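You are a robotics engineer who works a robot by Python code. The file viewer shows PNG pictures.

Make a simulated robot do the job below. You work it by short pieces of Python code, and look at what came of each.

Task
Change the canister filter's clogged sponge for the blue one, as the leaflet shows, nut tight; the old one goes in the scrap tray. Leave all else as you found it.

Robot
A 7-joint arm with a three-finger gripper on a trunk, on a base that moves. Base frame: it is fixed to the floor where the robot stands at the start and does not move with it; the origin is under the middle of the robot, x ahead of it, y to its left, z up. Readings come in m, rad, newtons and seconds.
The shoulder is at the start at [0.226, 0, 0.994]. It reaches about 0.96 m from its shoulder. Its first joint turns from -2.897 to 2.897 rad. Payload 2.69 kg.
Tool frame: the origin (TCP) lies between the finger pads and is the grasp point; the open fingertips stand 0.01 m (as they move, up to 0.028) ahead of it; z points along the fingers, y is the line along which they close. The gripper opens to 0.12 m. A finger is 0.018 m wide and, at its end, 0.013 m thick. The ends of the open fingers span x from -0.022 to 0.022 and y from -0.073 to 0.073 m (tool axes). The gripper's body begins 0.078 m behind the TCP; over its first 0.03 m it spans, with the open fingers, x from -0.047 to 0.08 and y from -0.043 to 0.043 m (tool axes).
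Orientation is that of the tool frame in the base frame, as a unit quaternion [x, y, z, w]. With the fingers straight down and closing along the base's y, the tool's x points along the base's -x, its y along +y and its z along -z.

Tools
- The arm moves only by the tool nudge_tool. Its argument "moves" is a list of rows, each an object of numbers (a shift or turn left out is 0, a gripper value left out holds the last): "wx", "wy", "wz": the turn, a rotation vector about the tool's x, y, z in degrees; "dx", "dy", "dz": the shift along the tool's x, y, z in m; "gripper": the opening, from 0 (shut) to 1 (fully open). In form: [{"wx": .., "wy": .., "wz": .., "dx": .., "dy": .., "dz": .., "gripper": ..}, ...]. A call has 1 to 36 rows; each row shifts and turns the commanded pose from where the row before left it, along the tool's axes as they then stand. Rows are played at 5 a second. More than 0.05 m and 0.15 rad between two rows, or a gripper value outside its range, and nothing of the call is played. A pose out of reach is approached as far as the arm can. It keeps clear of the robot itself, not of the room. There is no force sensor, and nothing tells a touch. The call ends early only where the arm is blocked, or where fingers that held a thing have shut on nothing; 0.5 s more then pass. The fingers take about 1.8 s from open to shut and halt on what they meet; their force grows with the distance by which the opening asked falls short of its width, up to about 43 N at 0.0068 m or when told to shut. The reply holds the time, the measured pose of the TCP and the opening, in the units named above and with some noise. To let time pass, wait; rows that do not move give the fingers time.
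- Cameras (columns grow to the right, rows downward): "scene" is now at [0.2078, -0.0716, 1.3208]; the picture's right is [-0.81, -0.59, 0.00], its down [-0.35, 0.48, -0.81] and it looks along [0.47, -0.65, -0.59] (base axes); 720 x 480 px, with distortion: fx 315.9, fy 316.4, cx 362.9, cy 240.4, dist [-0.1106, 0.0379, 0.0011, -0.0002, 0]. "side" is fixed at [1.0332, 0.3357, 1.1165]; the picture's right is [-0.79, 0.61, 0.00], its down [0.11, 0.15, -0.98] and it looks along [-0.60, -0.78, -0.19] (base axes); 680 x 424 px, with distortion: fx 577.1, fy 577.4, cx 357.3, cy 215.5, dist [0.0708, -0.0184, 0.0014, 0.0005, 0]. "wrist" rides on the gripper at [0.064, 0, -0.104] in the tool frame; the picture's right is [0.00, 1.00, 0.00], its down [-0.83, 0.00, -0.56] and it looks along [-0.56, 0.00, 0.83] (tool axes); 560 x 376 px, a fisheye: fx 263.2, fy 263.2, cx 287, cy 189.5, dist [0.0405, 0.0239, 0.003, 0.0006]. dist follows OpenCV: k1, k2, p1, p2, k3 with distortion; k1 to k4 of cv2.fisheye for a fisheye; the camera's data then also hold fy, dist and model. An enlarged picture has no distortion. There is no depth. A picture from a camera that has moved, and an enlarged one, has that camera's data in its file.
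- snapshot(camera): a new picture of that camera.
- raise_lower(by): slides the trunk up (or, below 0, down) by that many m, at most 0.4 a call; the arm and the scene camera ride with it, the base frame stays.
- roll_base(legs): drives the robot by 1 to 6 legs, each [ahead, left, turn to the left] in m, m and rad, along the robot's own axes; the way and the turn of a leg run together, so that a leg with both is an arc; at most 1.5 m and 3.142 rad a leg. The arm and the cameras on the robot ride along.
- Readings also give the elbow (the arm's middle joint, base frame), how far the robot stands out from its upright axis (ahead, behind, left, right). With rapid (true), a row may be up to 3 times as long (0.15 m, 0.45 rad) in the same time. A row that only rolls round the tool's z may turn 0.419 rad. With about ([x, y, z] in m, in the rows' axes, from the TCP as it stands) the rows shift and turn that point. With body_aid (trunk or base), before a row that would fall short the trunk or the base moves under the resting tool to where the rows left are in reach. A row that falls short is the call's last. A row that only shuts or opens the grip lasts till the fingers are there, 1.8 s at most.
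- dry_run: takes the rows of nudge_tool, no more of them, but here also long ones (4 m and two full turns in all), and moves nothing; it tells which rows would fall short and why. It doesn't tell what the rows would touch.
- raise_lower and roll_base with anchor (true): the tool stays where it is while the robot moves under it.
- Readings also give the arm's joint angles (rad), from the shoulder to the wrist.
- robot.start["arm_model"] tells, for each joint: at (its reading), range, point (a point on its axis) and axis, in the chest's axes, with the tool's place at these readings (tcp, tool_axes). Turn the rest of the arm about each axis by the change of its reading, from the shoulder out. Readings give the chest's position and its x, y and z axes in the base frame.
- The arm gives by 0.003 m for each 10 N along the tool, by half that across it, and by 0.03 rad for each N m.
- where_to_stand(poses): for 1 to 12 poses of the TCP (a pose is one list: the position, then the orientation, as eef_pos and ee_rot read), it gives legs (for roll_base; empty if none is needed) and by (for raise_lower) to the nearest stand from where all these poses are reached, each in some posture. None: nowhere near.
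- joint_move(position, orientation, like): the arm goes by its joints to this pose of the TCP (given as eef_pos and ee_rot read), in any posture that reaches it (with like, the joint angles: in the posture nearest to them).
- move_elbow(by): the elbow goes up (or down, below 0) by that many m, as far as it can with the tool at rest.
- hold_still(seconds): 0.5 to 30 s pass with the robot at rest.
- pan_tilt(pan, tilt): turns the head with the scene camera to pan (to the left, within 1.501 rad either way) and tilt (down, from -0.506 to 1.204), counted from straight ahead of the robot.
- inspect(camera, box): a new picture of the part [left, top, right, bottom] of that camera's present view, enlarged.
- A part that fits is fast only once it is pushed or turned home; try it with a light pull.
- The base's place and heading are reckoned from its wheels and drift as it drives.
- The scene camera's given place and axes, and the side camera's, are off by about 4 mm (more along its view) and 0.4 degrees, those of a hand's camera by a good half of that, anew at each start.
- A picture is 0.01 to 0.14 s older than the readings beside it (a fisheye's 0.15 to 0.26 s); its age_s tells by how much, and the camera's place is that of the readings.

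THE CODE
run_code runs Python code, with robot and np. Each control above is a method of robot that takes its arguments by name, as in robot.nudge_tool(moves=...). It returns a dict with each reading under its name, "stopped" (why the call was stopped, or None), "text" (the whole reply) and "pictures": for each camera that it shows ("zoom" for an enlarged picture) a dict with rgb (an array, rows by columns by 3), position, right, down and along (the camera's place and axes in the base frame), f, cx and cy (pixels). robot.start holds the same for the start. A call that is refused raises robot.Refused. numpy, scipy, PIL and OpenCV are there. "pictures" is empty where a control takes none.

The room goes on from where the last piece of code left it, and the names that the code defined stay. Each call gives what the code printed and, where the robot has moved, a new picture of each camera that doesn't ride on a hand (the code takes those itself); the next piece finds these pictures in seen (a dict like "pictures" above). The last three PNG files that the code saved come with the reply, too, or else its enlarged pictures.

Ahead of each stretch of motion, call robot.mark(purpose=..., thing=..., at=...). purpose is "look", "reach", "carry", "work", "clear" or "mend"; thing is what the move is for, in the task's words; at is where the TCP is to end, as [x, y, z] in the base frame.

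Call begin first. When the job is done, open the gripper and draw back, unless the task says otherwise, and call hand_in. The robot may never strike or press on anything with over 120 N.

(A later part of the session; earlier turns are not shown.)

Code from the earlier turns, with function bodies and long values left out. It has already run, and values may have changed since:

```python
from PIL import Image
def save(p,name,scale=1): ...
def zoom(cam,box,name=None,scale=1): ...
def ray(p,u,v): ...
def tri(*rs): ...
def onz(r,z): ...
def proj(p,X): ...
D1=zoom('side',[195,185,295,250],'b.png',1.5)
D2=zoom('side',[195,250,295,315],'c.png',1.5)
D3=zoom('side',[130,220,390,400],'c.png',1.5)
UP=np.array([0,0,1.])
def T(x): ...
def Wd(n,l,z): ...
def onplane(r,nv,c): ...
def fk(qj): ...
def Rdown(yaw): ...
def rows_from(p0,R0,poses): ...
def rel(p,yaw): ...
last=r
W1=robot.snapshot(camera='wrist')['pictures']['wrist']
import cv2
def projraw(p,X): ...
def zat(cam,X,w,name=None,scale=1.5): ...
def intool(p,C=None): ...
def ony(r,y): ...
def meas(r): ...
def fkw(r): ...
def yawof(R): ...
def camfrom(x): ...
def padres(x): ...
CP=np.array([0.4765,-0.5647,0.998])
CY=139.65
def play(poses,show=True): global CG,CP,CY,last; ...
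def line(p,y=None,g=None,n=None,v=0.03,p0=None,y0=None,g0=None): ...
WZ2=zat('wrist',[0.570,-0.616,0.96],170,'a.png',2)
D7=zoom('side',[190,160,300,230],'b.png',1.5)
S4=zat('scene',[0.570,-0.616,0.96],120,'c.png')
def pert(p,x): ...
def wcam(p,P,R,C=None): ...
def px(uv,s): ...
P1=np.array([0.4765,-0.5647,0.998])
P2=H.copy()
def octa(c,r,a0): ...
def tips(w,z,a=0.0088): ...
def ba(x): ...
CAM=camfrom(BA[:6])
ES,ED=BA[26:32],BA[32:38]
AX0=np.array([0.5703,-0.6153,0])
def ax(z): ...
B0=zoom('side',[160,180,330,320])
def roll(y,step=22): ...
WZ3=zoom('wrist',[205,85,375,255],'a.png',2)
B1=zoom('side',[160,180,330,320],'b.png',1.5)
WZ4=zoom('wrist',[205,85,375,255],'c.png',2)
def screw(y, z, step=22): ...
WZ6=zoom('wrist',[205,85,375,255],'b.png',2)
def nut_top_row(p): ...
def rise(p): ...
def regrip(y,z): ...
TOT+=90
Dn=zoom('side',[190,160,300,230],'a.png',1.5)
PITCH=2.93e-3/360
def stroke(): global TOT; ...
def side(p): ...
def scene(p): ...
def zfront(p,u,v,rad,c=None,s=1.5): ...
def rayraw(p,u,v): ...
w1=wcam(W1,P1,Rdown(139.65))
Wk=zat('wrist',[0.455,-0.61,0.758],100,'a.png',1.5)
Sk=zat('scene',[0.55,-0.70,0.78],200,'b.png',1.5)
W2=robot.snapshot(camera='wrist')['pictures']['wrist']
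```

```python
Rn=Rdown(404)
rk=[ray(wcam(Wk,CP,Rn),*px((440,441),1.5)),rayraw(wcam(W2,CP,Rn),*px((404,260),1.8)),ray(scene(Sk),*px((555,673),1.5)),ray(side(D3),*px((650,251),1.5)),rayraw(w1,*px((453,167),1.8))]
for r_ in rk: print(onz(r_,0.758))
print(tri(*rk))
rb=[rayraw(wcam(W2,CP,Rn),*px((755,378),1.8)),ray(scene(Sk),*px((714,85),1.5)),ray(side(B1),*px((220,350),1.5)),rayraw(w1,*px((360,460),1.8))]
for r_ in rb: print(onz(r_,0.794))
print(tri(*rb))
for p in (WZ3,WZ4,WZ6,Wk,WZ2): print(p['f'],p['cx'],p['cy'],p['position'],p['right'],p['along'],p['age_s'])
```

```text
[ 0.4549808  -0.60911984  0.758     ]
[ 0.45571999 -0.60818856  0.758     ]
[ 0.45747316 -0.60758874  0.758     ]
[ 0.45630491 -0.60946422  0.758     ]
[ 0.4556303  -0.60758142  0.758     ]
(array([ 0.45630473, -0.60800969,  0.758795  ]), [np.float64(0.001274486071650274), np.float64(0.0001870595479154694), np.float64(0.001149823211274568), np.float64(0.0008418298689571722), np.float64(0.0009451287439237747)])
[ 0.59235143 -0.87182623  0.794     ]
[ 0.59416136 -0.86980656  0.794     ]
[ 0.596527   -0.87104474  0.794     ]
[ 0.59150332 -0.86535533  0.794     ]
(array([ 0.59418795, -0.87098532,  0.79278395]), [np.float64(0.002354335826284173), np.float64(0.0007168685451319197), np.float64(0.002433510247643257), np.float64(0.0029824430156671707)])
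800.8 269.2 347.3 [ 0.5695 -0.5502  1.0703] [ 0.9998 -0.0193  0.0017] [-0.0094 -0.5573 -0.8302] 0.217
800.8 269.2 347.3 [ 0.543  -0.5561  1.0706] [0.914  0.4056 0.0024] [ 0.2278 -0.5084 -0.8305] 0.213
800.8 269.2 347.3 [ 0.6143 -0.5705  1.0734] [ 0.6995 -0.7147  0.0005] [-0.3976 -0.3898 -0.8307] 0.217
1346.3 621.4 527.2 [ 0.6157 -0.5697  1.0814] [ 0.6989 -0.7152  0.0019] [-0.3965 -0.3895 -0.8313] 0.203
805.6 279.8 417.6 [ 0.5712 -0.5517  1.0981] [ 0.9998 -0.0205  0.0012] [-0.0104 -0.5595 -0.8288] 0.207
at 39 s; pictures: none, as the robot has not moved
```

```python
import time
ZT=0.758
def path(pts,rad=0.04,y=None,g=None,ys=(0.0,1.0),gs=0.0,v0=0.008,v1=0.004,vmax=0.045,acc=0.012,slow0=0,slow1=0,p0=None,y0=None):
    """rounded polyline from CP; yaw changes over fraction ys of the way; speeds in m per row"""
    P=[CP.copy() if p0 is None else np.array(p0)]+[np.array(p,float) for p in pts];y0=CY if y0 is None else y0;y=y0 if y is None else y
    rads=rad if isinstance(rad,(list,tuple)) else [rad]*len(P)
    D=[P[0]]
    for i in range(1,len(P)-1):
        a,b=P[i-1]-P[i],P[i+1]-P[i];la,lb=np.linalg.norm(a),np.linalg.norm(b)
        rr=rads[i-1];ra,rb=rr if isinstance(rr,tuple) else (rr,rr)
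        A=P[i]+a/la*min(ra,la*(1 if i==1 else .5));B=P[i]+b/lb*min(rb,lb*(1 if i==len(P)-2 else .5))
        for t in np.linspace(0,1,30): D.append((1-t)**2*A+2*t*(1-t)*P[i]+t*t*B)
    D.append(P[-1]);D=np.array(D);S=np.r_[0,np.cumsum(np.linalg.norm(np.diff(D,axis=0),axis=1))];Lt=S[-1]
    s=np.linspace(0,Lt,2000)
    v=np.minimum(vmax,np.minimum(np.sqrt(v0**2+2*acc*np.maximum(0,s-slow0)),np.sqrt(v1**2+2*acc*0.7*np.maximum(0,Lt-s-slow1))))
    if abs(y-y0)>1e-6:
        vy=7.8/abs(y-y0)*Lt*(ys[1]-ys[0]);dd=np.maximum(0,np.maximum(ys[0]*Lt-s,s-ys[1]*Lt));v=np.minimum(v,np.sqrt(vy**2+2*acc*dd))
    t=np.r_[0,np.cumsum(np.diff(s)/(.5*(v[1:]+v[:-1])))];n=int(np.ceil(t[-1]));out=[]
    for i in range(1,n+1):
        si=np.interp(t[-1]*i/n,t,s);f=np.clip((si/Lt-ys[0])/(ys[1]-ys[0]),0,1)
        out.append((np.array([np.interp(si,S,D[:,j]) for j in range(3)]),y0+(y-y0)*f,g if si/Lt>=gs else None))
    return out
def dry(poses):
    k_=max(1,int(np.ceil(len(poses)/35)));ps=poses[k_-1::k_]+[poses[-1]]
    t=robot.dry_run(moves=rows_from(CP,Rdown(CY),[(p,Rdown(y)) for p,y,g in ps]))['text'];print(len(poses),'rows:',t);return t.startswith('every row')
def go(poses):
    assert dry(poses);return play(poses)
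YW=336.7
PN=Wd(-0.065,0.235,0);PL=Wd(-0.06,0.135,0);PS=Wd(0.035,0.12,0);PW=Wd(-0.045,-0.19,0)
robot.mark(purpose='carry',thing='nut',at=(PN+0.79*UP).tolist())
play(line(ax(0.9825),n=2))
Dn=zoom('side',[190,160,300,230],'a.png',1.5);print('rise',rise(Dn))
assert rise(Dn)>12.8
Bn=zoom('side',[160,180,330,320],'b.png',1.5)
def shift(a,b,box):
    l,t,r_,b_=box;A=cv2.cvtColor(a['rgb'],cv2.COLOR_RGB2GRAY).astype(np.float32)[t:b_,l:r_];B=cv2.cvtColor(b['rgb'],cv2.COLOR_RGB2GRAY).astype(np.float32)[t:b_,l:r_]
    M=np.eye(2,3,dtype=np.float32);cv2.findTransformECC(A,B,M,cv2.MOTION_TRANSLATION);return M[:,2]
sh=shift(B0,Bn,(240,310,450,405));print('base shift px',sh)
assert np.abs(sh).max()<3
go(path([ax(1.015),PN+1.0*UP,PN+0.7905*UP],rad=[(0.02,0.04),(0.12,0.14)],y=YW,ys=(0.07,0.85),v0=0.005,v1=0.002))
zat('scene',PN+0.77*UP,120,'c.png');
```

```text
t 39.4 cmd [ 0.5703 -0.6153  0.9825] 403.8 err mm [ 0.4  0.6 -0.6] [0.8 0.8 0.6] rot deg [0.   0.   0.14] w 0.0338 q [-1.096, 1.967, 1.239, 1.901, 1.084, 1.73, -2.384] trunk 0.042 stopped None
rise 13.352198760803239
base shift px [0.2638558  0.20198603]
15 rows: every row is in reach
t 42.7 cmd [ 0.6023 -0.3675  0.7905] 336.7 err mm [ 1.  -0.5  1.2] [ 0.6 -0.2  0.9] rot deg [ 0.34 -0.07 -0.13] w 0.0338 q [-1.815, 1.669, 1.517, 2.279, 1.464, 1.552, -0.763] trunk 0.042 stopped None
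at 43 s; pictures: scene, side, a.png, b.png, c.png
```

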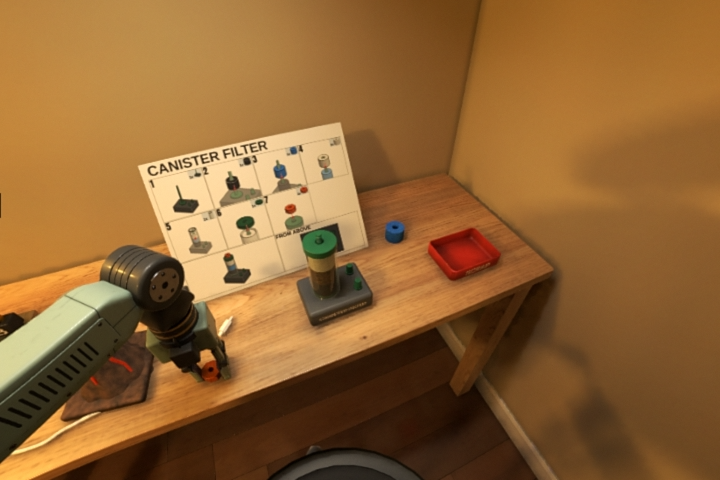

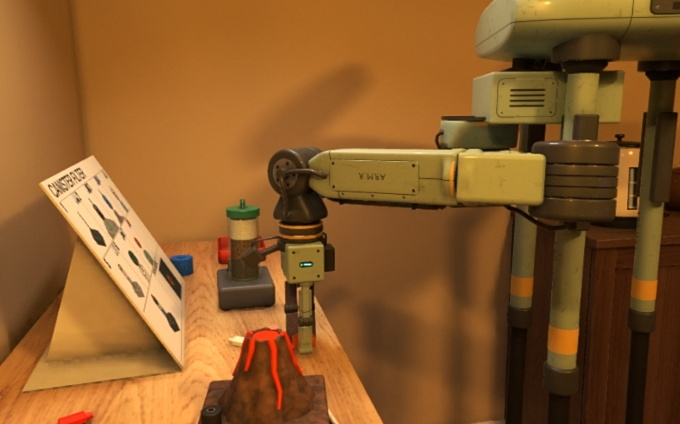

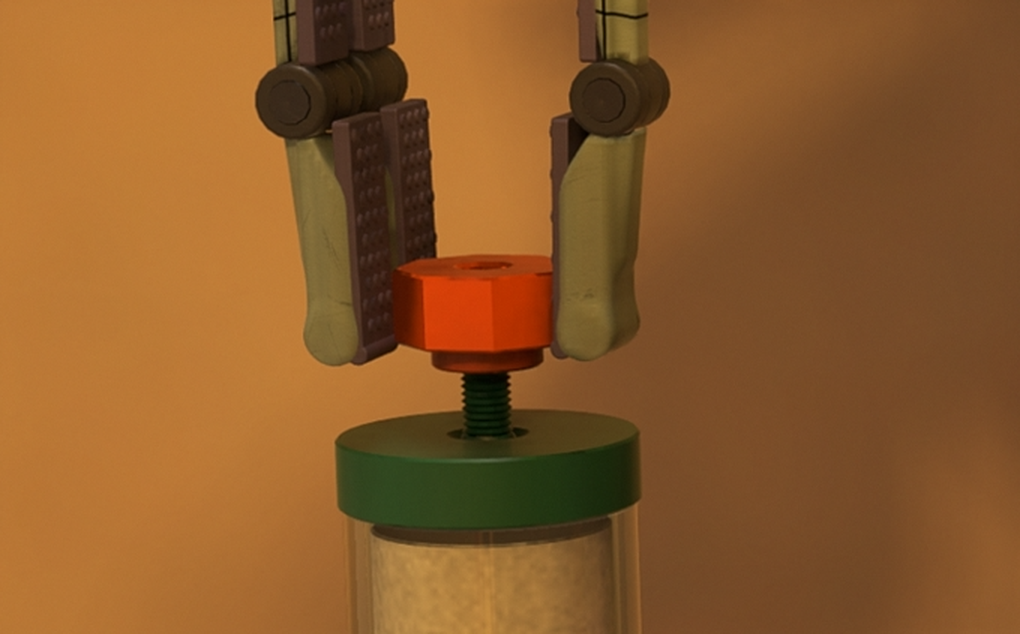

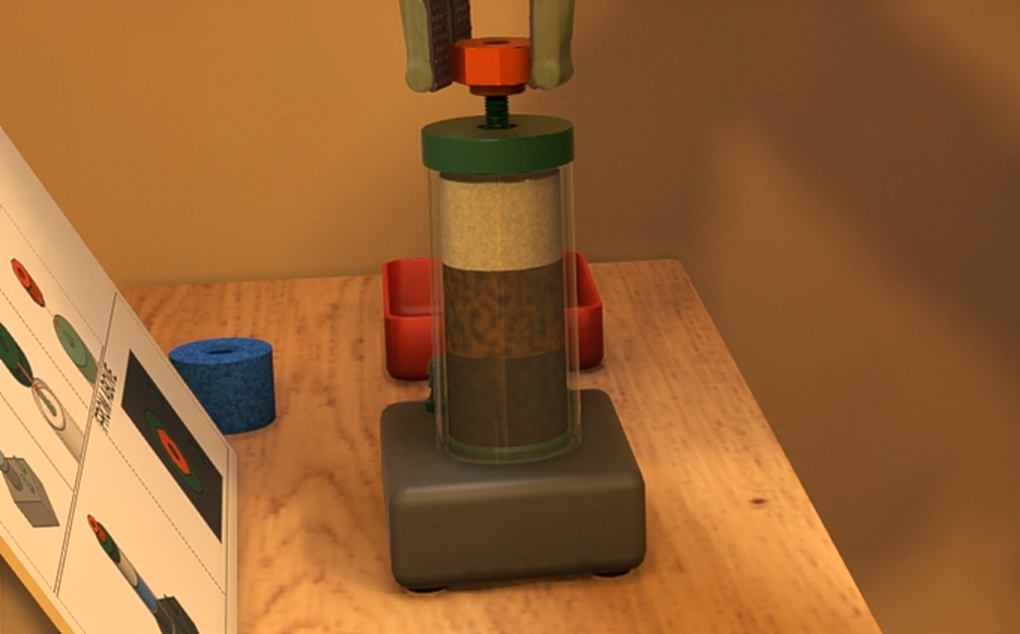

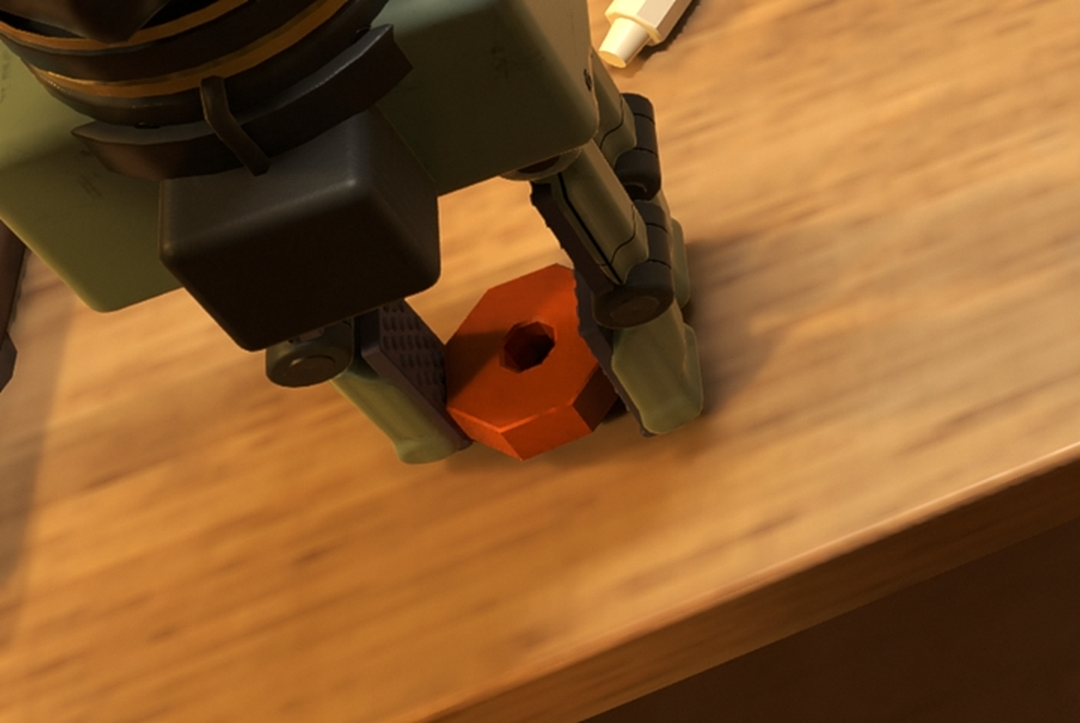

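```python
Da=zat('side',PN+0.77*UP,100,'a.png')
DR0=zoom('side',[190,160,300,230],'b.png',1.5)
SR0=zat('scene',ax(0.95),120,'c.png')
```

```text
at 43 s; pictures: a.png, b.png, c.png
```

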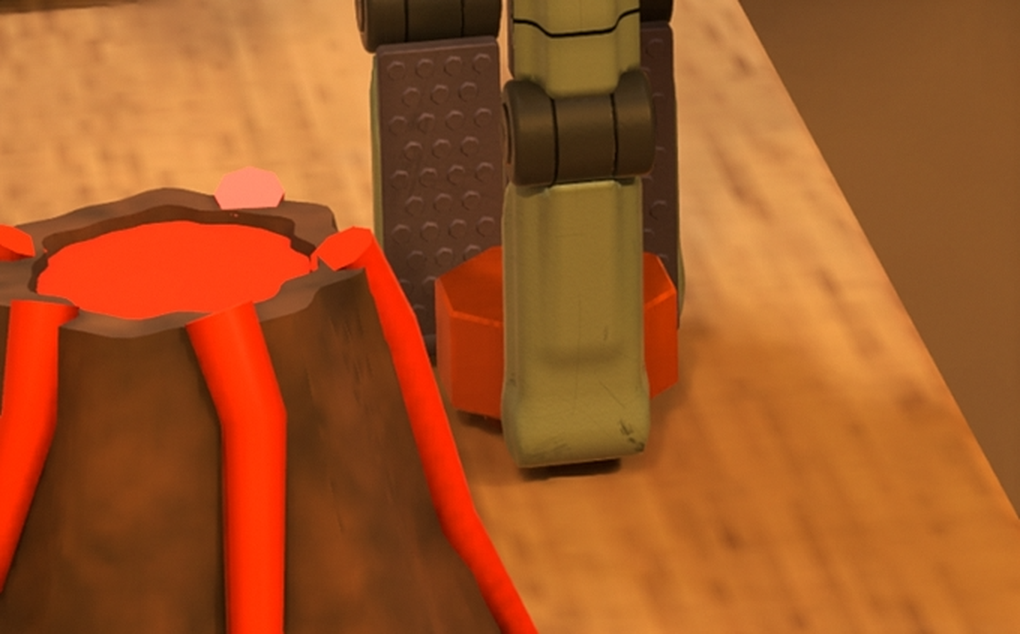

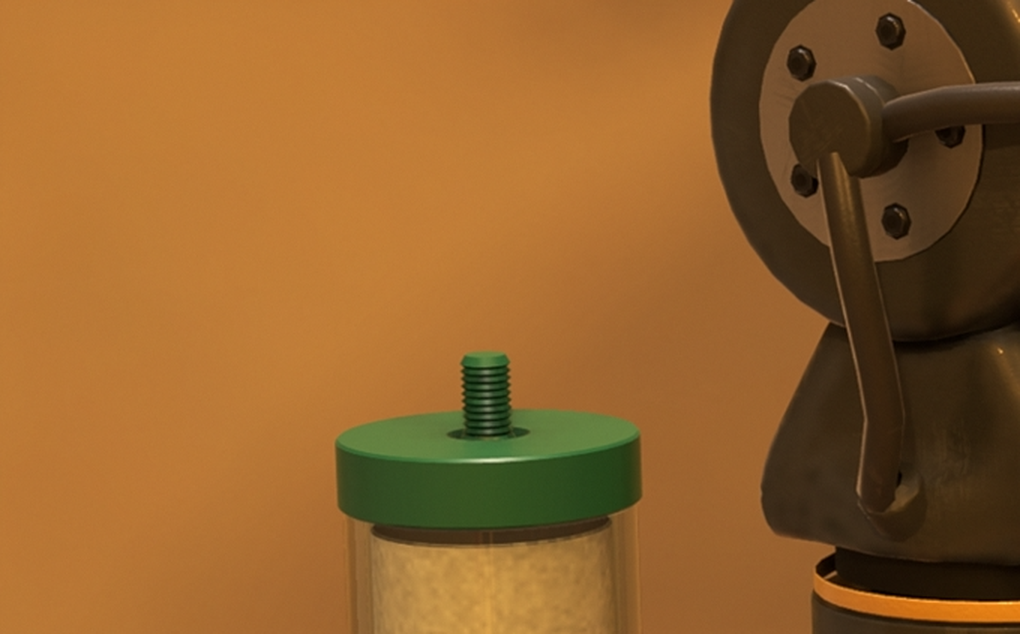

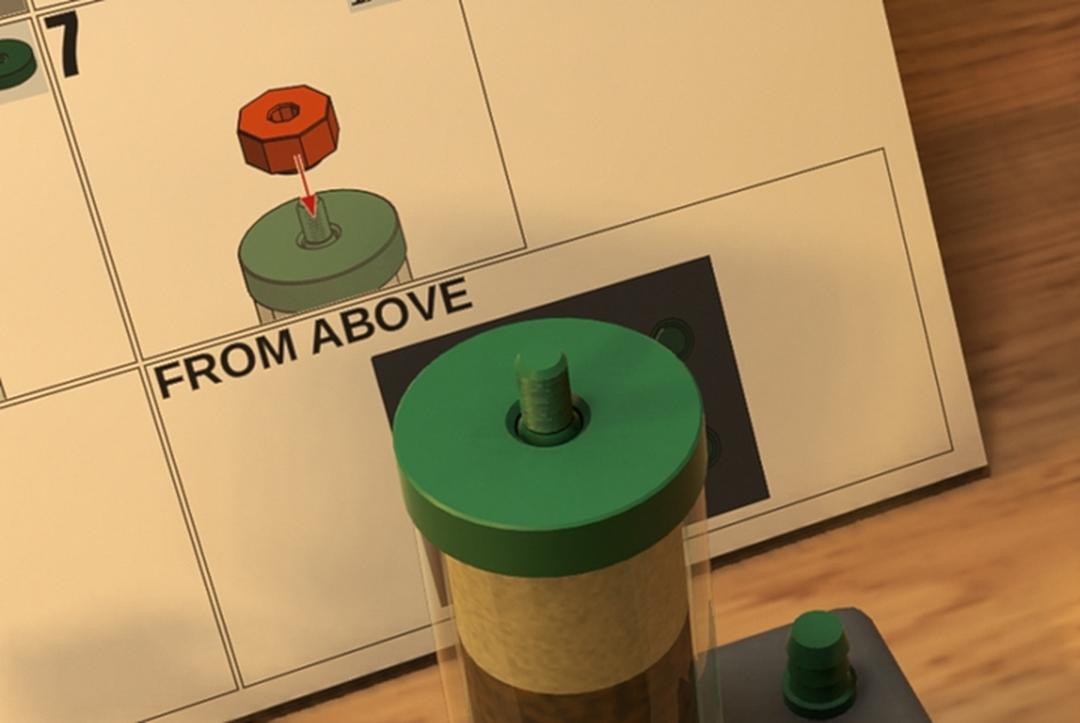

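```python
print(tri(ray(side(DR0),*px((485.5,355),1.5)),ray(scene(SR0),*px((541,357),1.5))))
print(tri(ray(side(DR0),*px((488,434),1.5)),ray(scene(SR0),*px((548,418),1.5))))
print(tri(ray(side(D7),*px((488,334),1.5)),ray(scene(S4),*px((545,377),1.5))))
AX0=np.array([0.5705,-0.6153,0])
robot.mark(purpose='clear',thing='nut',at=(PN+0.85*UP).tolist())
play([(CP,CY,0.055)])
robot.mark(purpose='reach',thing='lid',at=ax(0.951).tolist())
go(path([PN+1.0*UP,ax(1.015),ax(0.951)],rad=[(0.14,0.12),(0.05,0.03)],g=0.082,gs=0.1,v0=0.012,v1=0.005))
```

```text
(array([ 0.57054347, -0.61491844,  0.95202352]), [np.float64(0.00033105619836693934), np.float64(0.00033105619836679807)])
(array([ 0.57074181, -0.61482457,  0.93606984]), [np.float64(0.0003028712612842651), np.float64(0.00030287126128426535)])
(array([ 0.56956204, -0.61556023,  0.95614328]), [np.float64(0.0002564897862729206), np.float64(0.00025648978627310353)])
t 43.5 cmd [ 0.6023 -0.3675  0.7905] 336.7 err mm [0.4 0.3 0.7] [ 0.1 -0.5 -0.3] rot deg [ 0.25  0.07 -0.13] w 0.0545 q [-1.815, 1.669, 1.52, 2.281, 1.466, 1.55, -0.763] trunk 0.042 stopped None
14 rows: every row is in reach
t 46.7 cmd [ 0.5705 -0.6153  0.951 ] 336.7 err mm [-0.9  0.3 -1.4] [-0.7 -0.4 -1.1] rot deg [ 0.25  0.07 -0.13] w 0.0814 q [-1.11, 1.965, 1.307, 1.951, 1.107, 1.655, -1.21] trunk 0.042 stopped None
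at 47 s; pictures: scene, side
```

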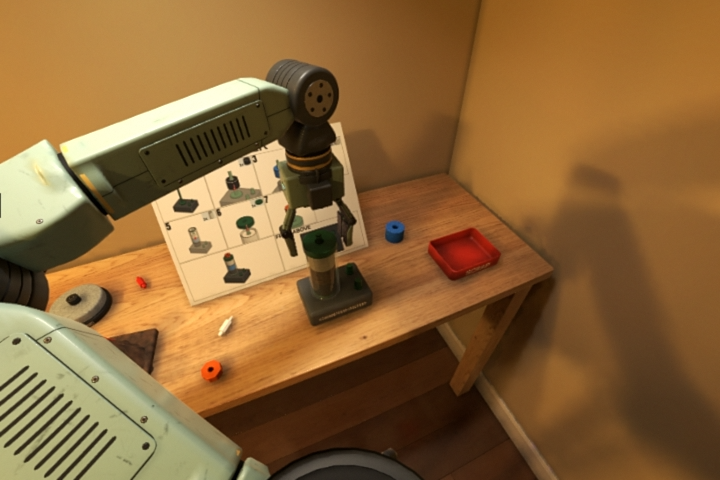

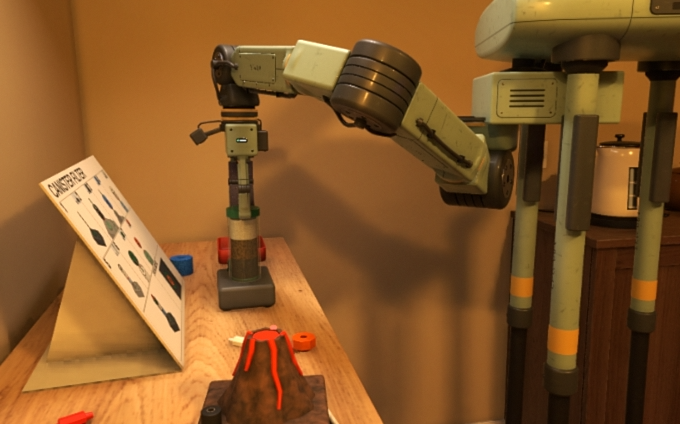

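```python
WBOX=[180,60,400,280]
Wa=zoom('wrist',WBOX,'a.png',2)
Da=zoom('side',[190,160,300,230],'b.png',1.5)
def circ(c,r,n=90):
    a=np.linspace(0,2*np.pi,n,endpoint=False);return np.array(c)+r*np.stack([np.cos(a),np.sin(a),0*a],1)
def overlay(p,pts,name,s=2):
    im=np.array(Image.fromarray(p['rgb']).resize((int(p['rgb'].shape[1]*s),int(p['rgb'].shape[0]*s)),Image.LANCZOS))
    for u,v in (proj(p,np.concatenate(pts))+.5)*s-.5: cv2.circle(im,(int(round(u)),int(round(v))),1,(0,255,255),-1)
    Image.fromarray(im).save(name)
overlay(wcam(Wa,CP,Rdown(CY)),[circ(ax(0.9365),0.0304),circ(ax(0.9525),0.004,20),circ(ax(0.9365),0.0083,30)],'a.png')
```

```text
at 47 s; pictures: b.png, a.png
```

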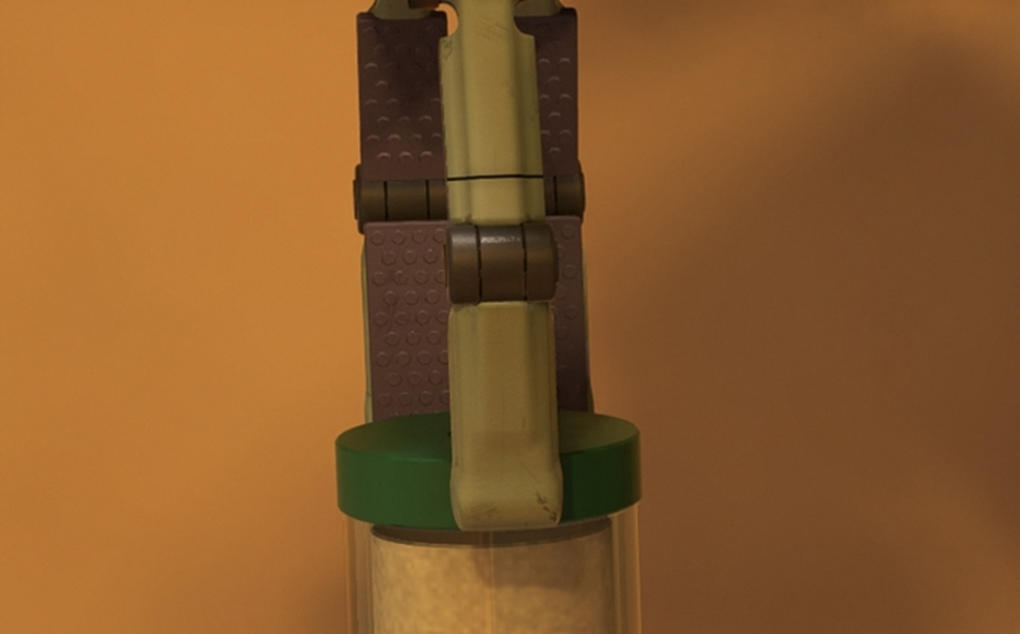

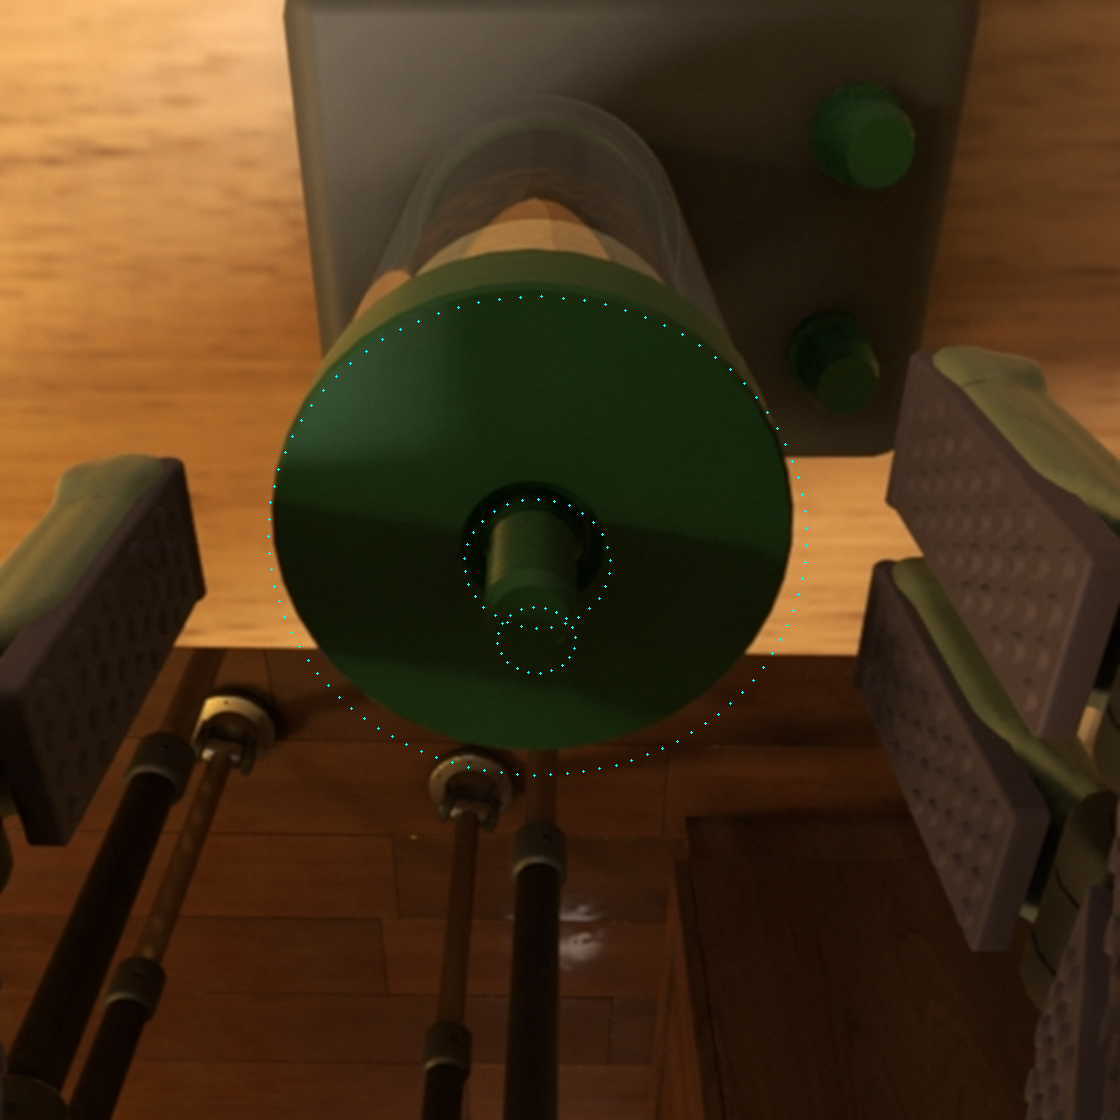

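```python
AX0=np.array([0.5709,-0.6151,0])
def still(n=1): return [(CP.copy(),CY,None)]*n
def settle(poses,n=1): return poses+[(poses[-1][0],poses[-1][1],None)]*n
play([(CP,CY,0.0555)])
WL0=zoom('wrist',WBOX,'a.png',1.5)
assert 0.057<last['gripper_width']<0.063
robot.mark(purpose='carry',thing='lid',at=(PL+0.786*UP).tolist())
play(path([ax(0.995)],v0=0.004,v1=0.015))
DL=zoom('side',[190,160,300,230],'b.png',1.5)
SL=zat('scene',ax(0.95),120,'c.png')
```

```text
t 47.9 cmd [ 0.5705 -0.6153  0.951 ] 336.7 err mm [-1.   0.4 -1.2] [-0.8 -0.4 -1.1] rot deg [ 0.22 -0.05 -0.13] w 0.0593 q [-1.11, 1.965, 1.307, 1.951, 1.107, 1.655, -1.21] trunk 0.042 stopped None
t 49.0 cmd [ 0.5709 -0.6151  0.995 ] 336.7 err mm [-0.7  0.2  0.3] [-1.1 -0.2 -0.8] rot deg [ 0.25  0.07 -0.13] w 0.0593 q [-1.105, 2.018, 1.243, 1.878, 1.042, 1.723, -1.183] trunk 0.042 stopped None
at 49 s; pictures: scene, side, a.png, b.png, c.png
```

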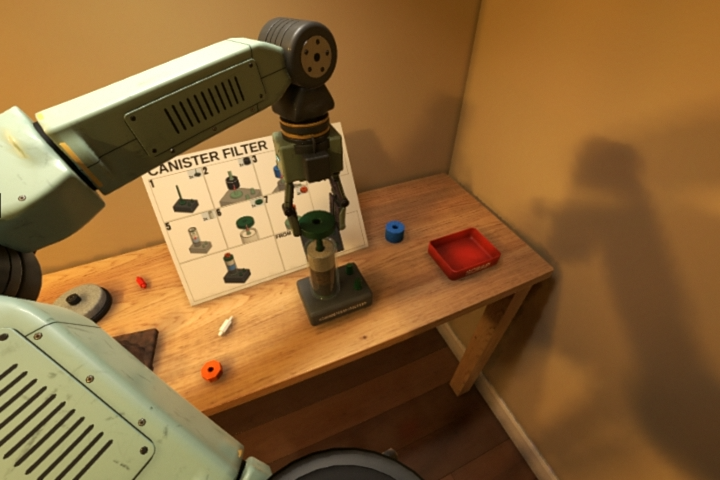

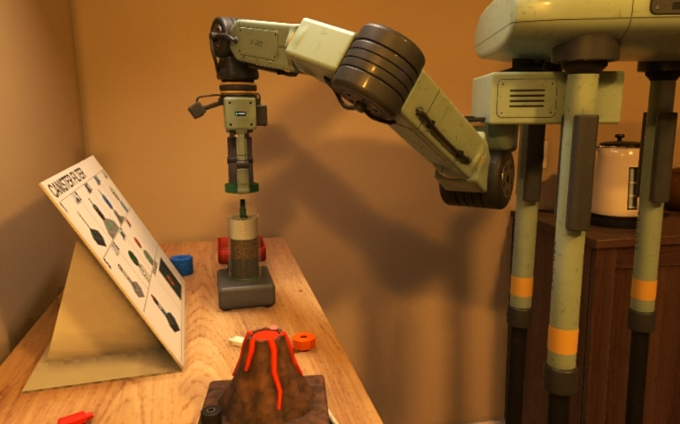

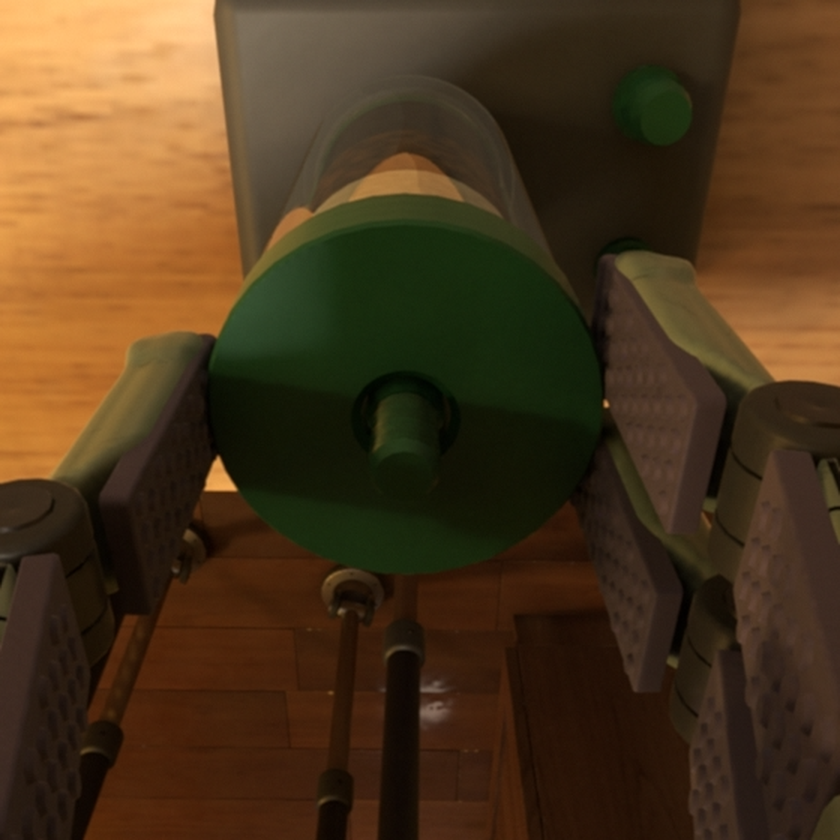

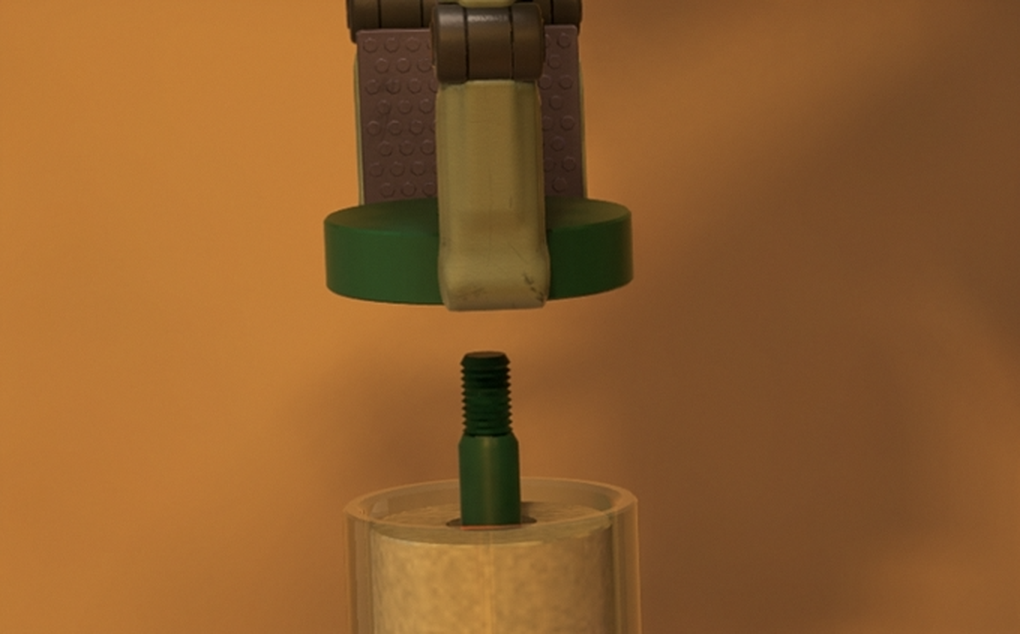

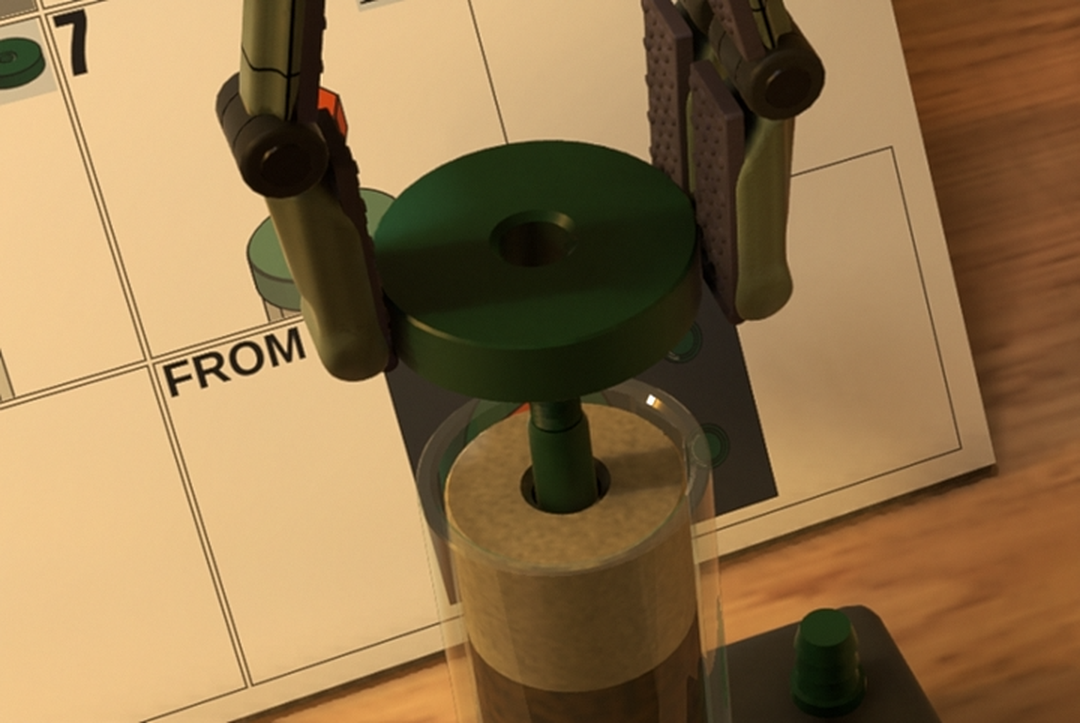

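```python
AX0=np.array([0.5707,-0.6152,0])
go(path([PL+0.995*UP,PL+0.7865*UP],rad=[(0.07,0.10)],v0=0.012,v1=0.002))
zat('side',PL+0.77*UP,100,'a.png')
robot.mark(purpose='clear',thing='lid',at=(PL+0.85*UP).tolist())
play([(CP,CY,0.08)])
robot.mark(purpose='reach',thing='clear sleeve',at=ax(0.906).tolist())
go(settle(path([PL+1.01*UP,ax(1.015),ax(0.906)],rad=[(0.08,0.06),(0.04,0.035)],v0=0.012,v1=0.005)))
Wa=zoom('wrist',WBOX)
overlay(wcam(Wa,CP,Rdown(CY)),[circ(ax(0.923),0.029),circ(ax(0.9525),0.004,20)],'b.png')
Da=zoom('side',[180,180,310,265],'c.png',1.5)
```

```text
11 rows: every row is in reach
t 51.6 cmd [ 0.5673 -0.4613  0.7865] 336.7 err mm [ 1.4 -0.4  0.6] [0.2 0.2 1.3] rot deg [ 0.09 -0.14 -0.13] w 0.0593 q [-1.566, 1.641, 1.515, 2.34, 1.482, 1.564, -1.073] trunk 0.042 stopped None
t 52.4 cmd [ 0.5673 -0.4613  0.7865] 336.7 err mm [ 0.1  0.3 -1. ] [ 0.5 -0.   0.4] rot deg [ 0.09 -0.14 -0.13] w 0.08 q [-1.566, 1.641, 1.517, 2.34, 1.484, 1.562, -1.073] trunk 0.042 stopped None
15 rows: every row is in reach
t 55.7 cmd [ 0.5707 -0.6152  0.906 ] 336.7 err mm [0.3 0.1 0.6] [-1.1  0.   0.2] rot deg [ 0.09 -0.14 -0.13] w 0.08 q [-1.115, 1.93, 1.389, 2.009, 1.171, 1.574, -1.223] trunk 0.042 stopped None
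at 56 s; pictures: scene, side, a.png, b.png, c.png
```

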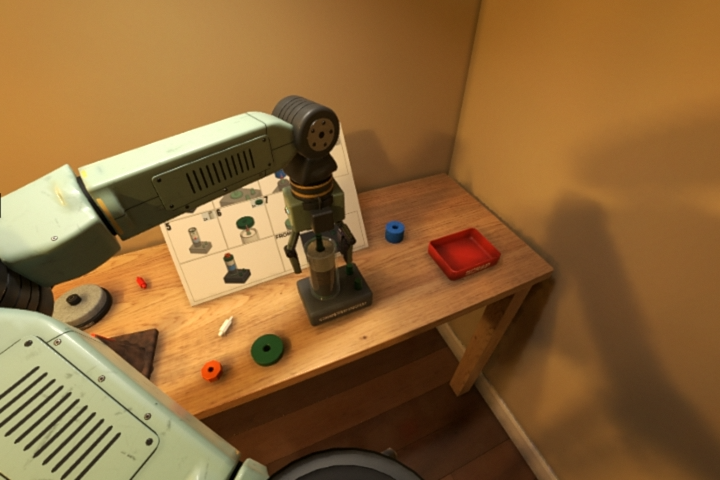

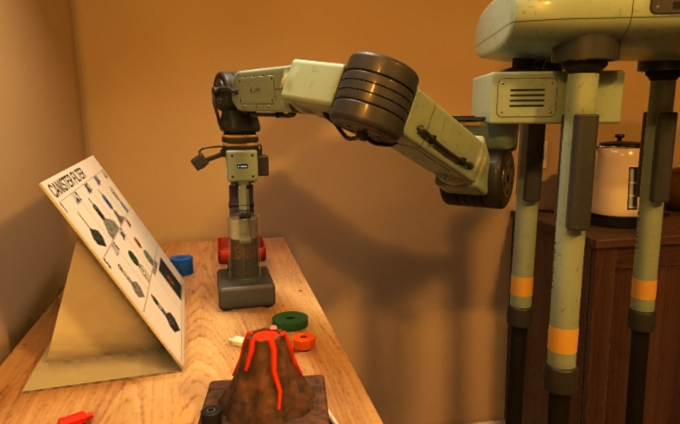

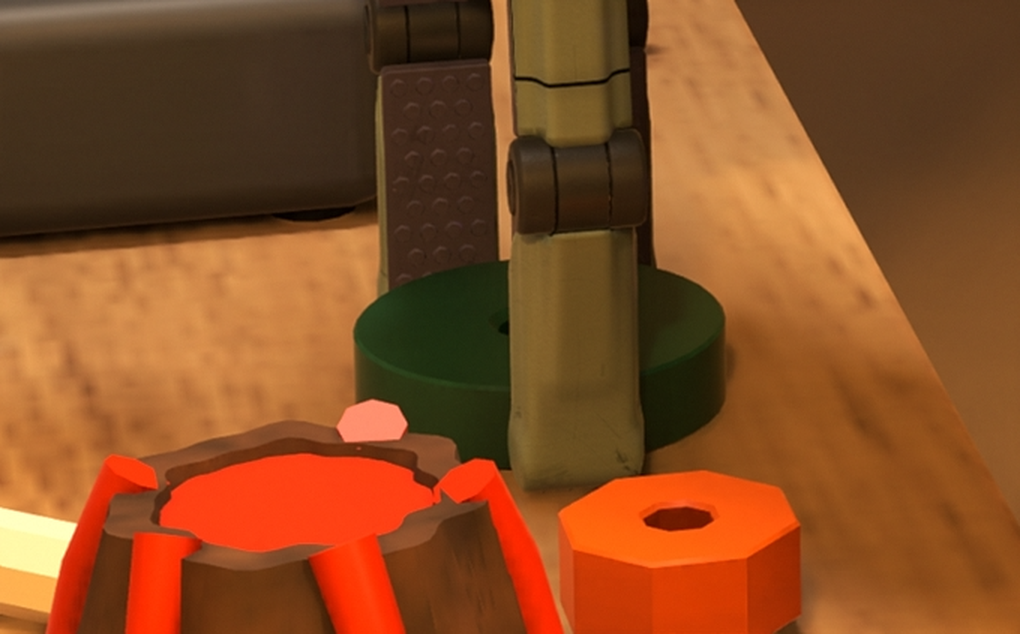

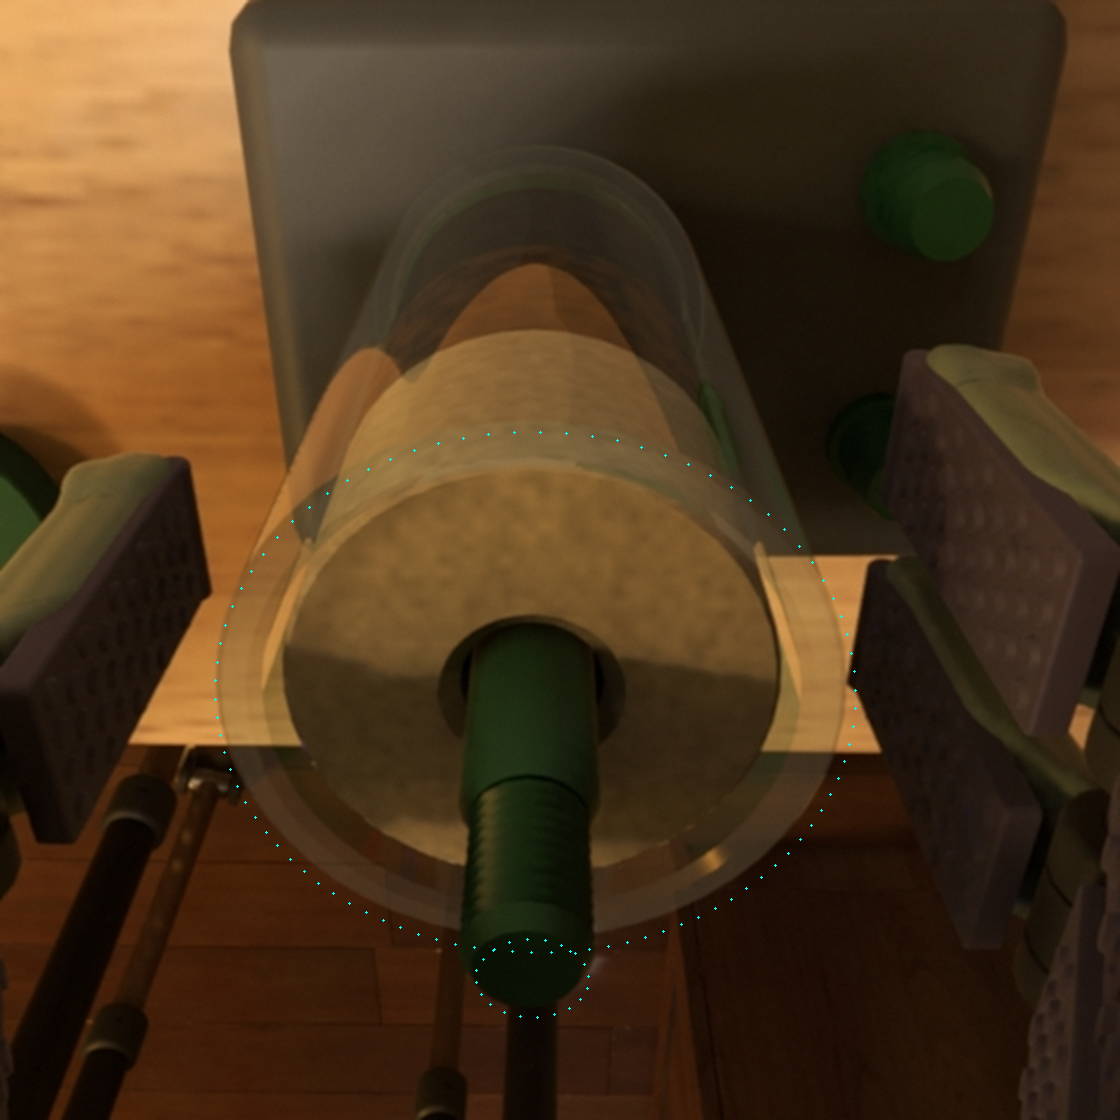

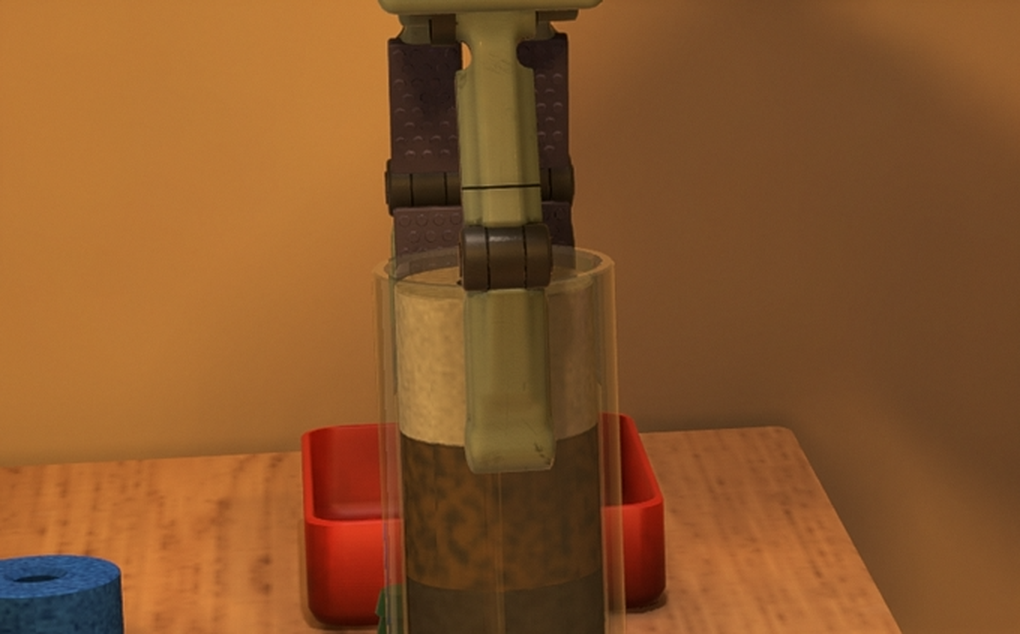

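```python
AX0=np.array([0.5708,-0.6149,0])
play([(ax(0.906),CY,0.053)]+[(ax(0.906),CY,None)]*2)
WS0=zoom('wrist',WBOX)
assert 0.055<last['gripper_width']<0.060
robot.mark(purpose='carry',thing='clear sleeve',at=(PS+0.860*UP).tolist())
pp=path([ax(1.085),PS+1.085*UP,PS+0.860*UP],rad=[(0.022,0.03),(0.05,0.07)],v0=0.004,v1=0.002,vmax=0.03,acc=0.006)
assert dry(pp)
i=next(j for j,q in enumerate(pp) if q[0][2]>0.935)
play(pp[:i+1])
Da=zoom('side',[160,180,330,320],'a.png',1.5)
sh=shift(Bn,Da,(240,310,450,405));print('base shift px',sh);assert np.abs(sh).max()<3
play(pp[i+1:])
zat('side',PS+0.82*UP,200,'b.png');zat('scene',PS+0.82*UP,220,'c.png');
```

```text
t 57.1 cmd [ 0.5708 -0.6149  0.906 ] 336.7 err mm [ 0.3 -0.3  0.6] [-1.1  0.2  0.1] rot deg [ 0.09 -0.14 -0.13] w 0.0573 q [-1.115, 1.93, 1.389, 2.009, 1.171, 1.576, -1.223] trunk 0.042 stopped None
22 rows: every row is in reach
t 58.3 cmd [ 0.5708 -0.6149  0.9441] 336.7 err mm [-0.4 -0.6  0.4] [-1.9  0.3 -0.7] rot deg [ 0.09 -0.14 -0.13] w 0.0573 q [-1.117, 1.972, 1.325, 1.962, 1.107, 1.63, -1.204] trunk 0.042 stopped None
base shift px [ 0.07514617 -0.01269515]
t 62.3 cmd [ 0.6486 -0.5126  0.86  ] 336.7 err mm [-0.4 -0.4  1. ] [-1.5  0.6  0.7] rot deg [-0.02 -0.11 -0.13] w 0.0573 q [-1.353, 1.716, 1.391, 1.997, 1.365, 1.672, -0.963] trunk 0.042 stopped None
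at 62 s; pictures: scene, side, a.png, b.png, c.png
```

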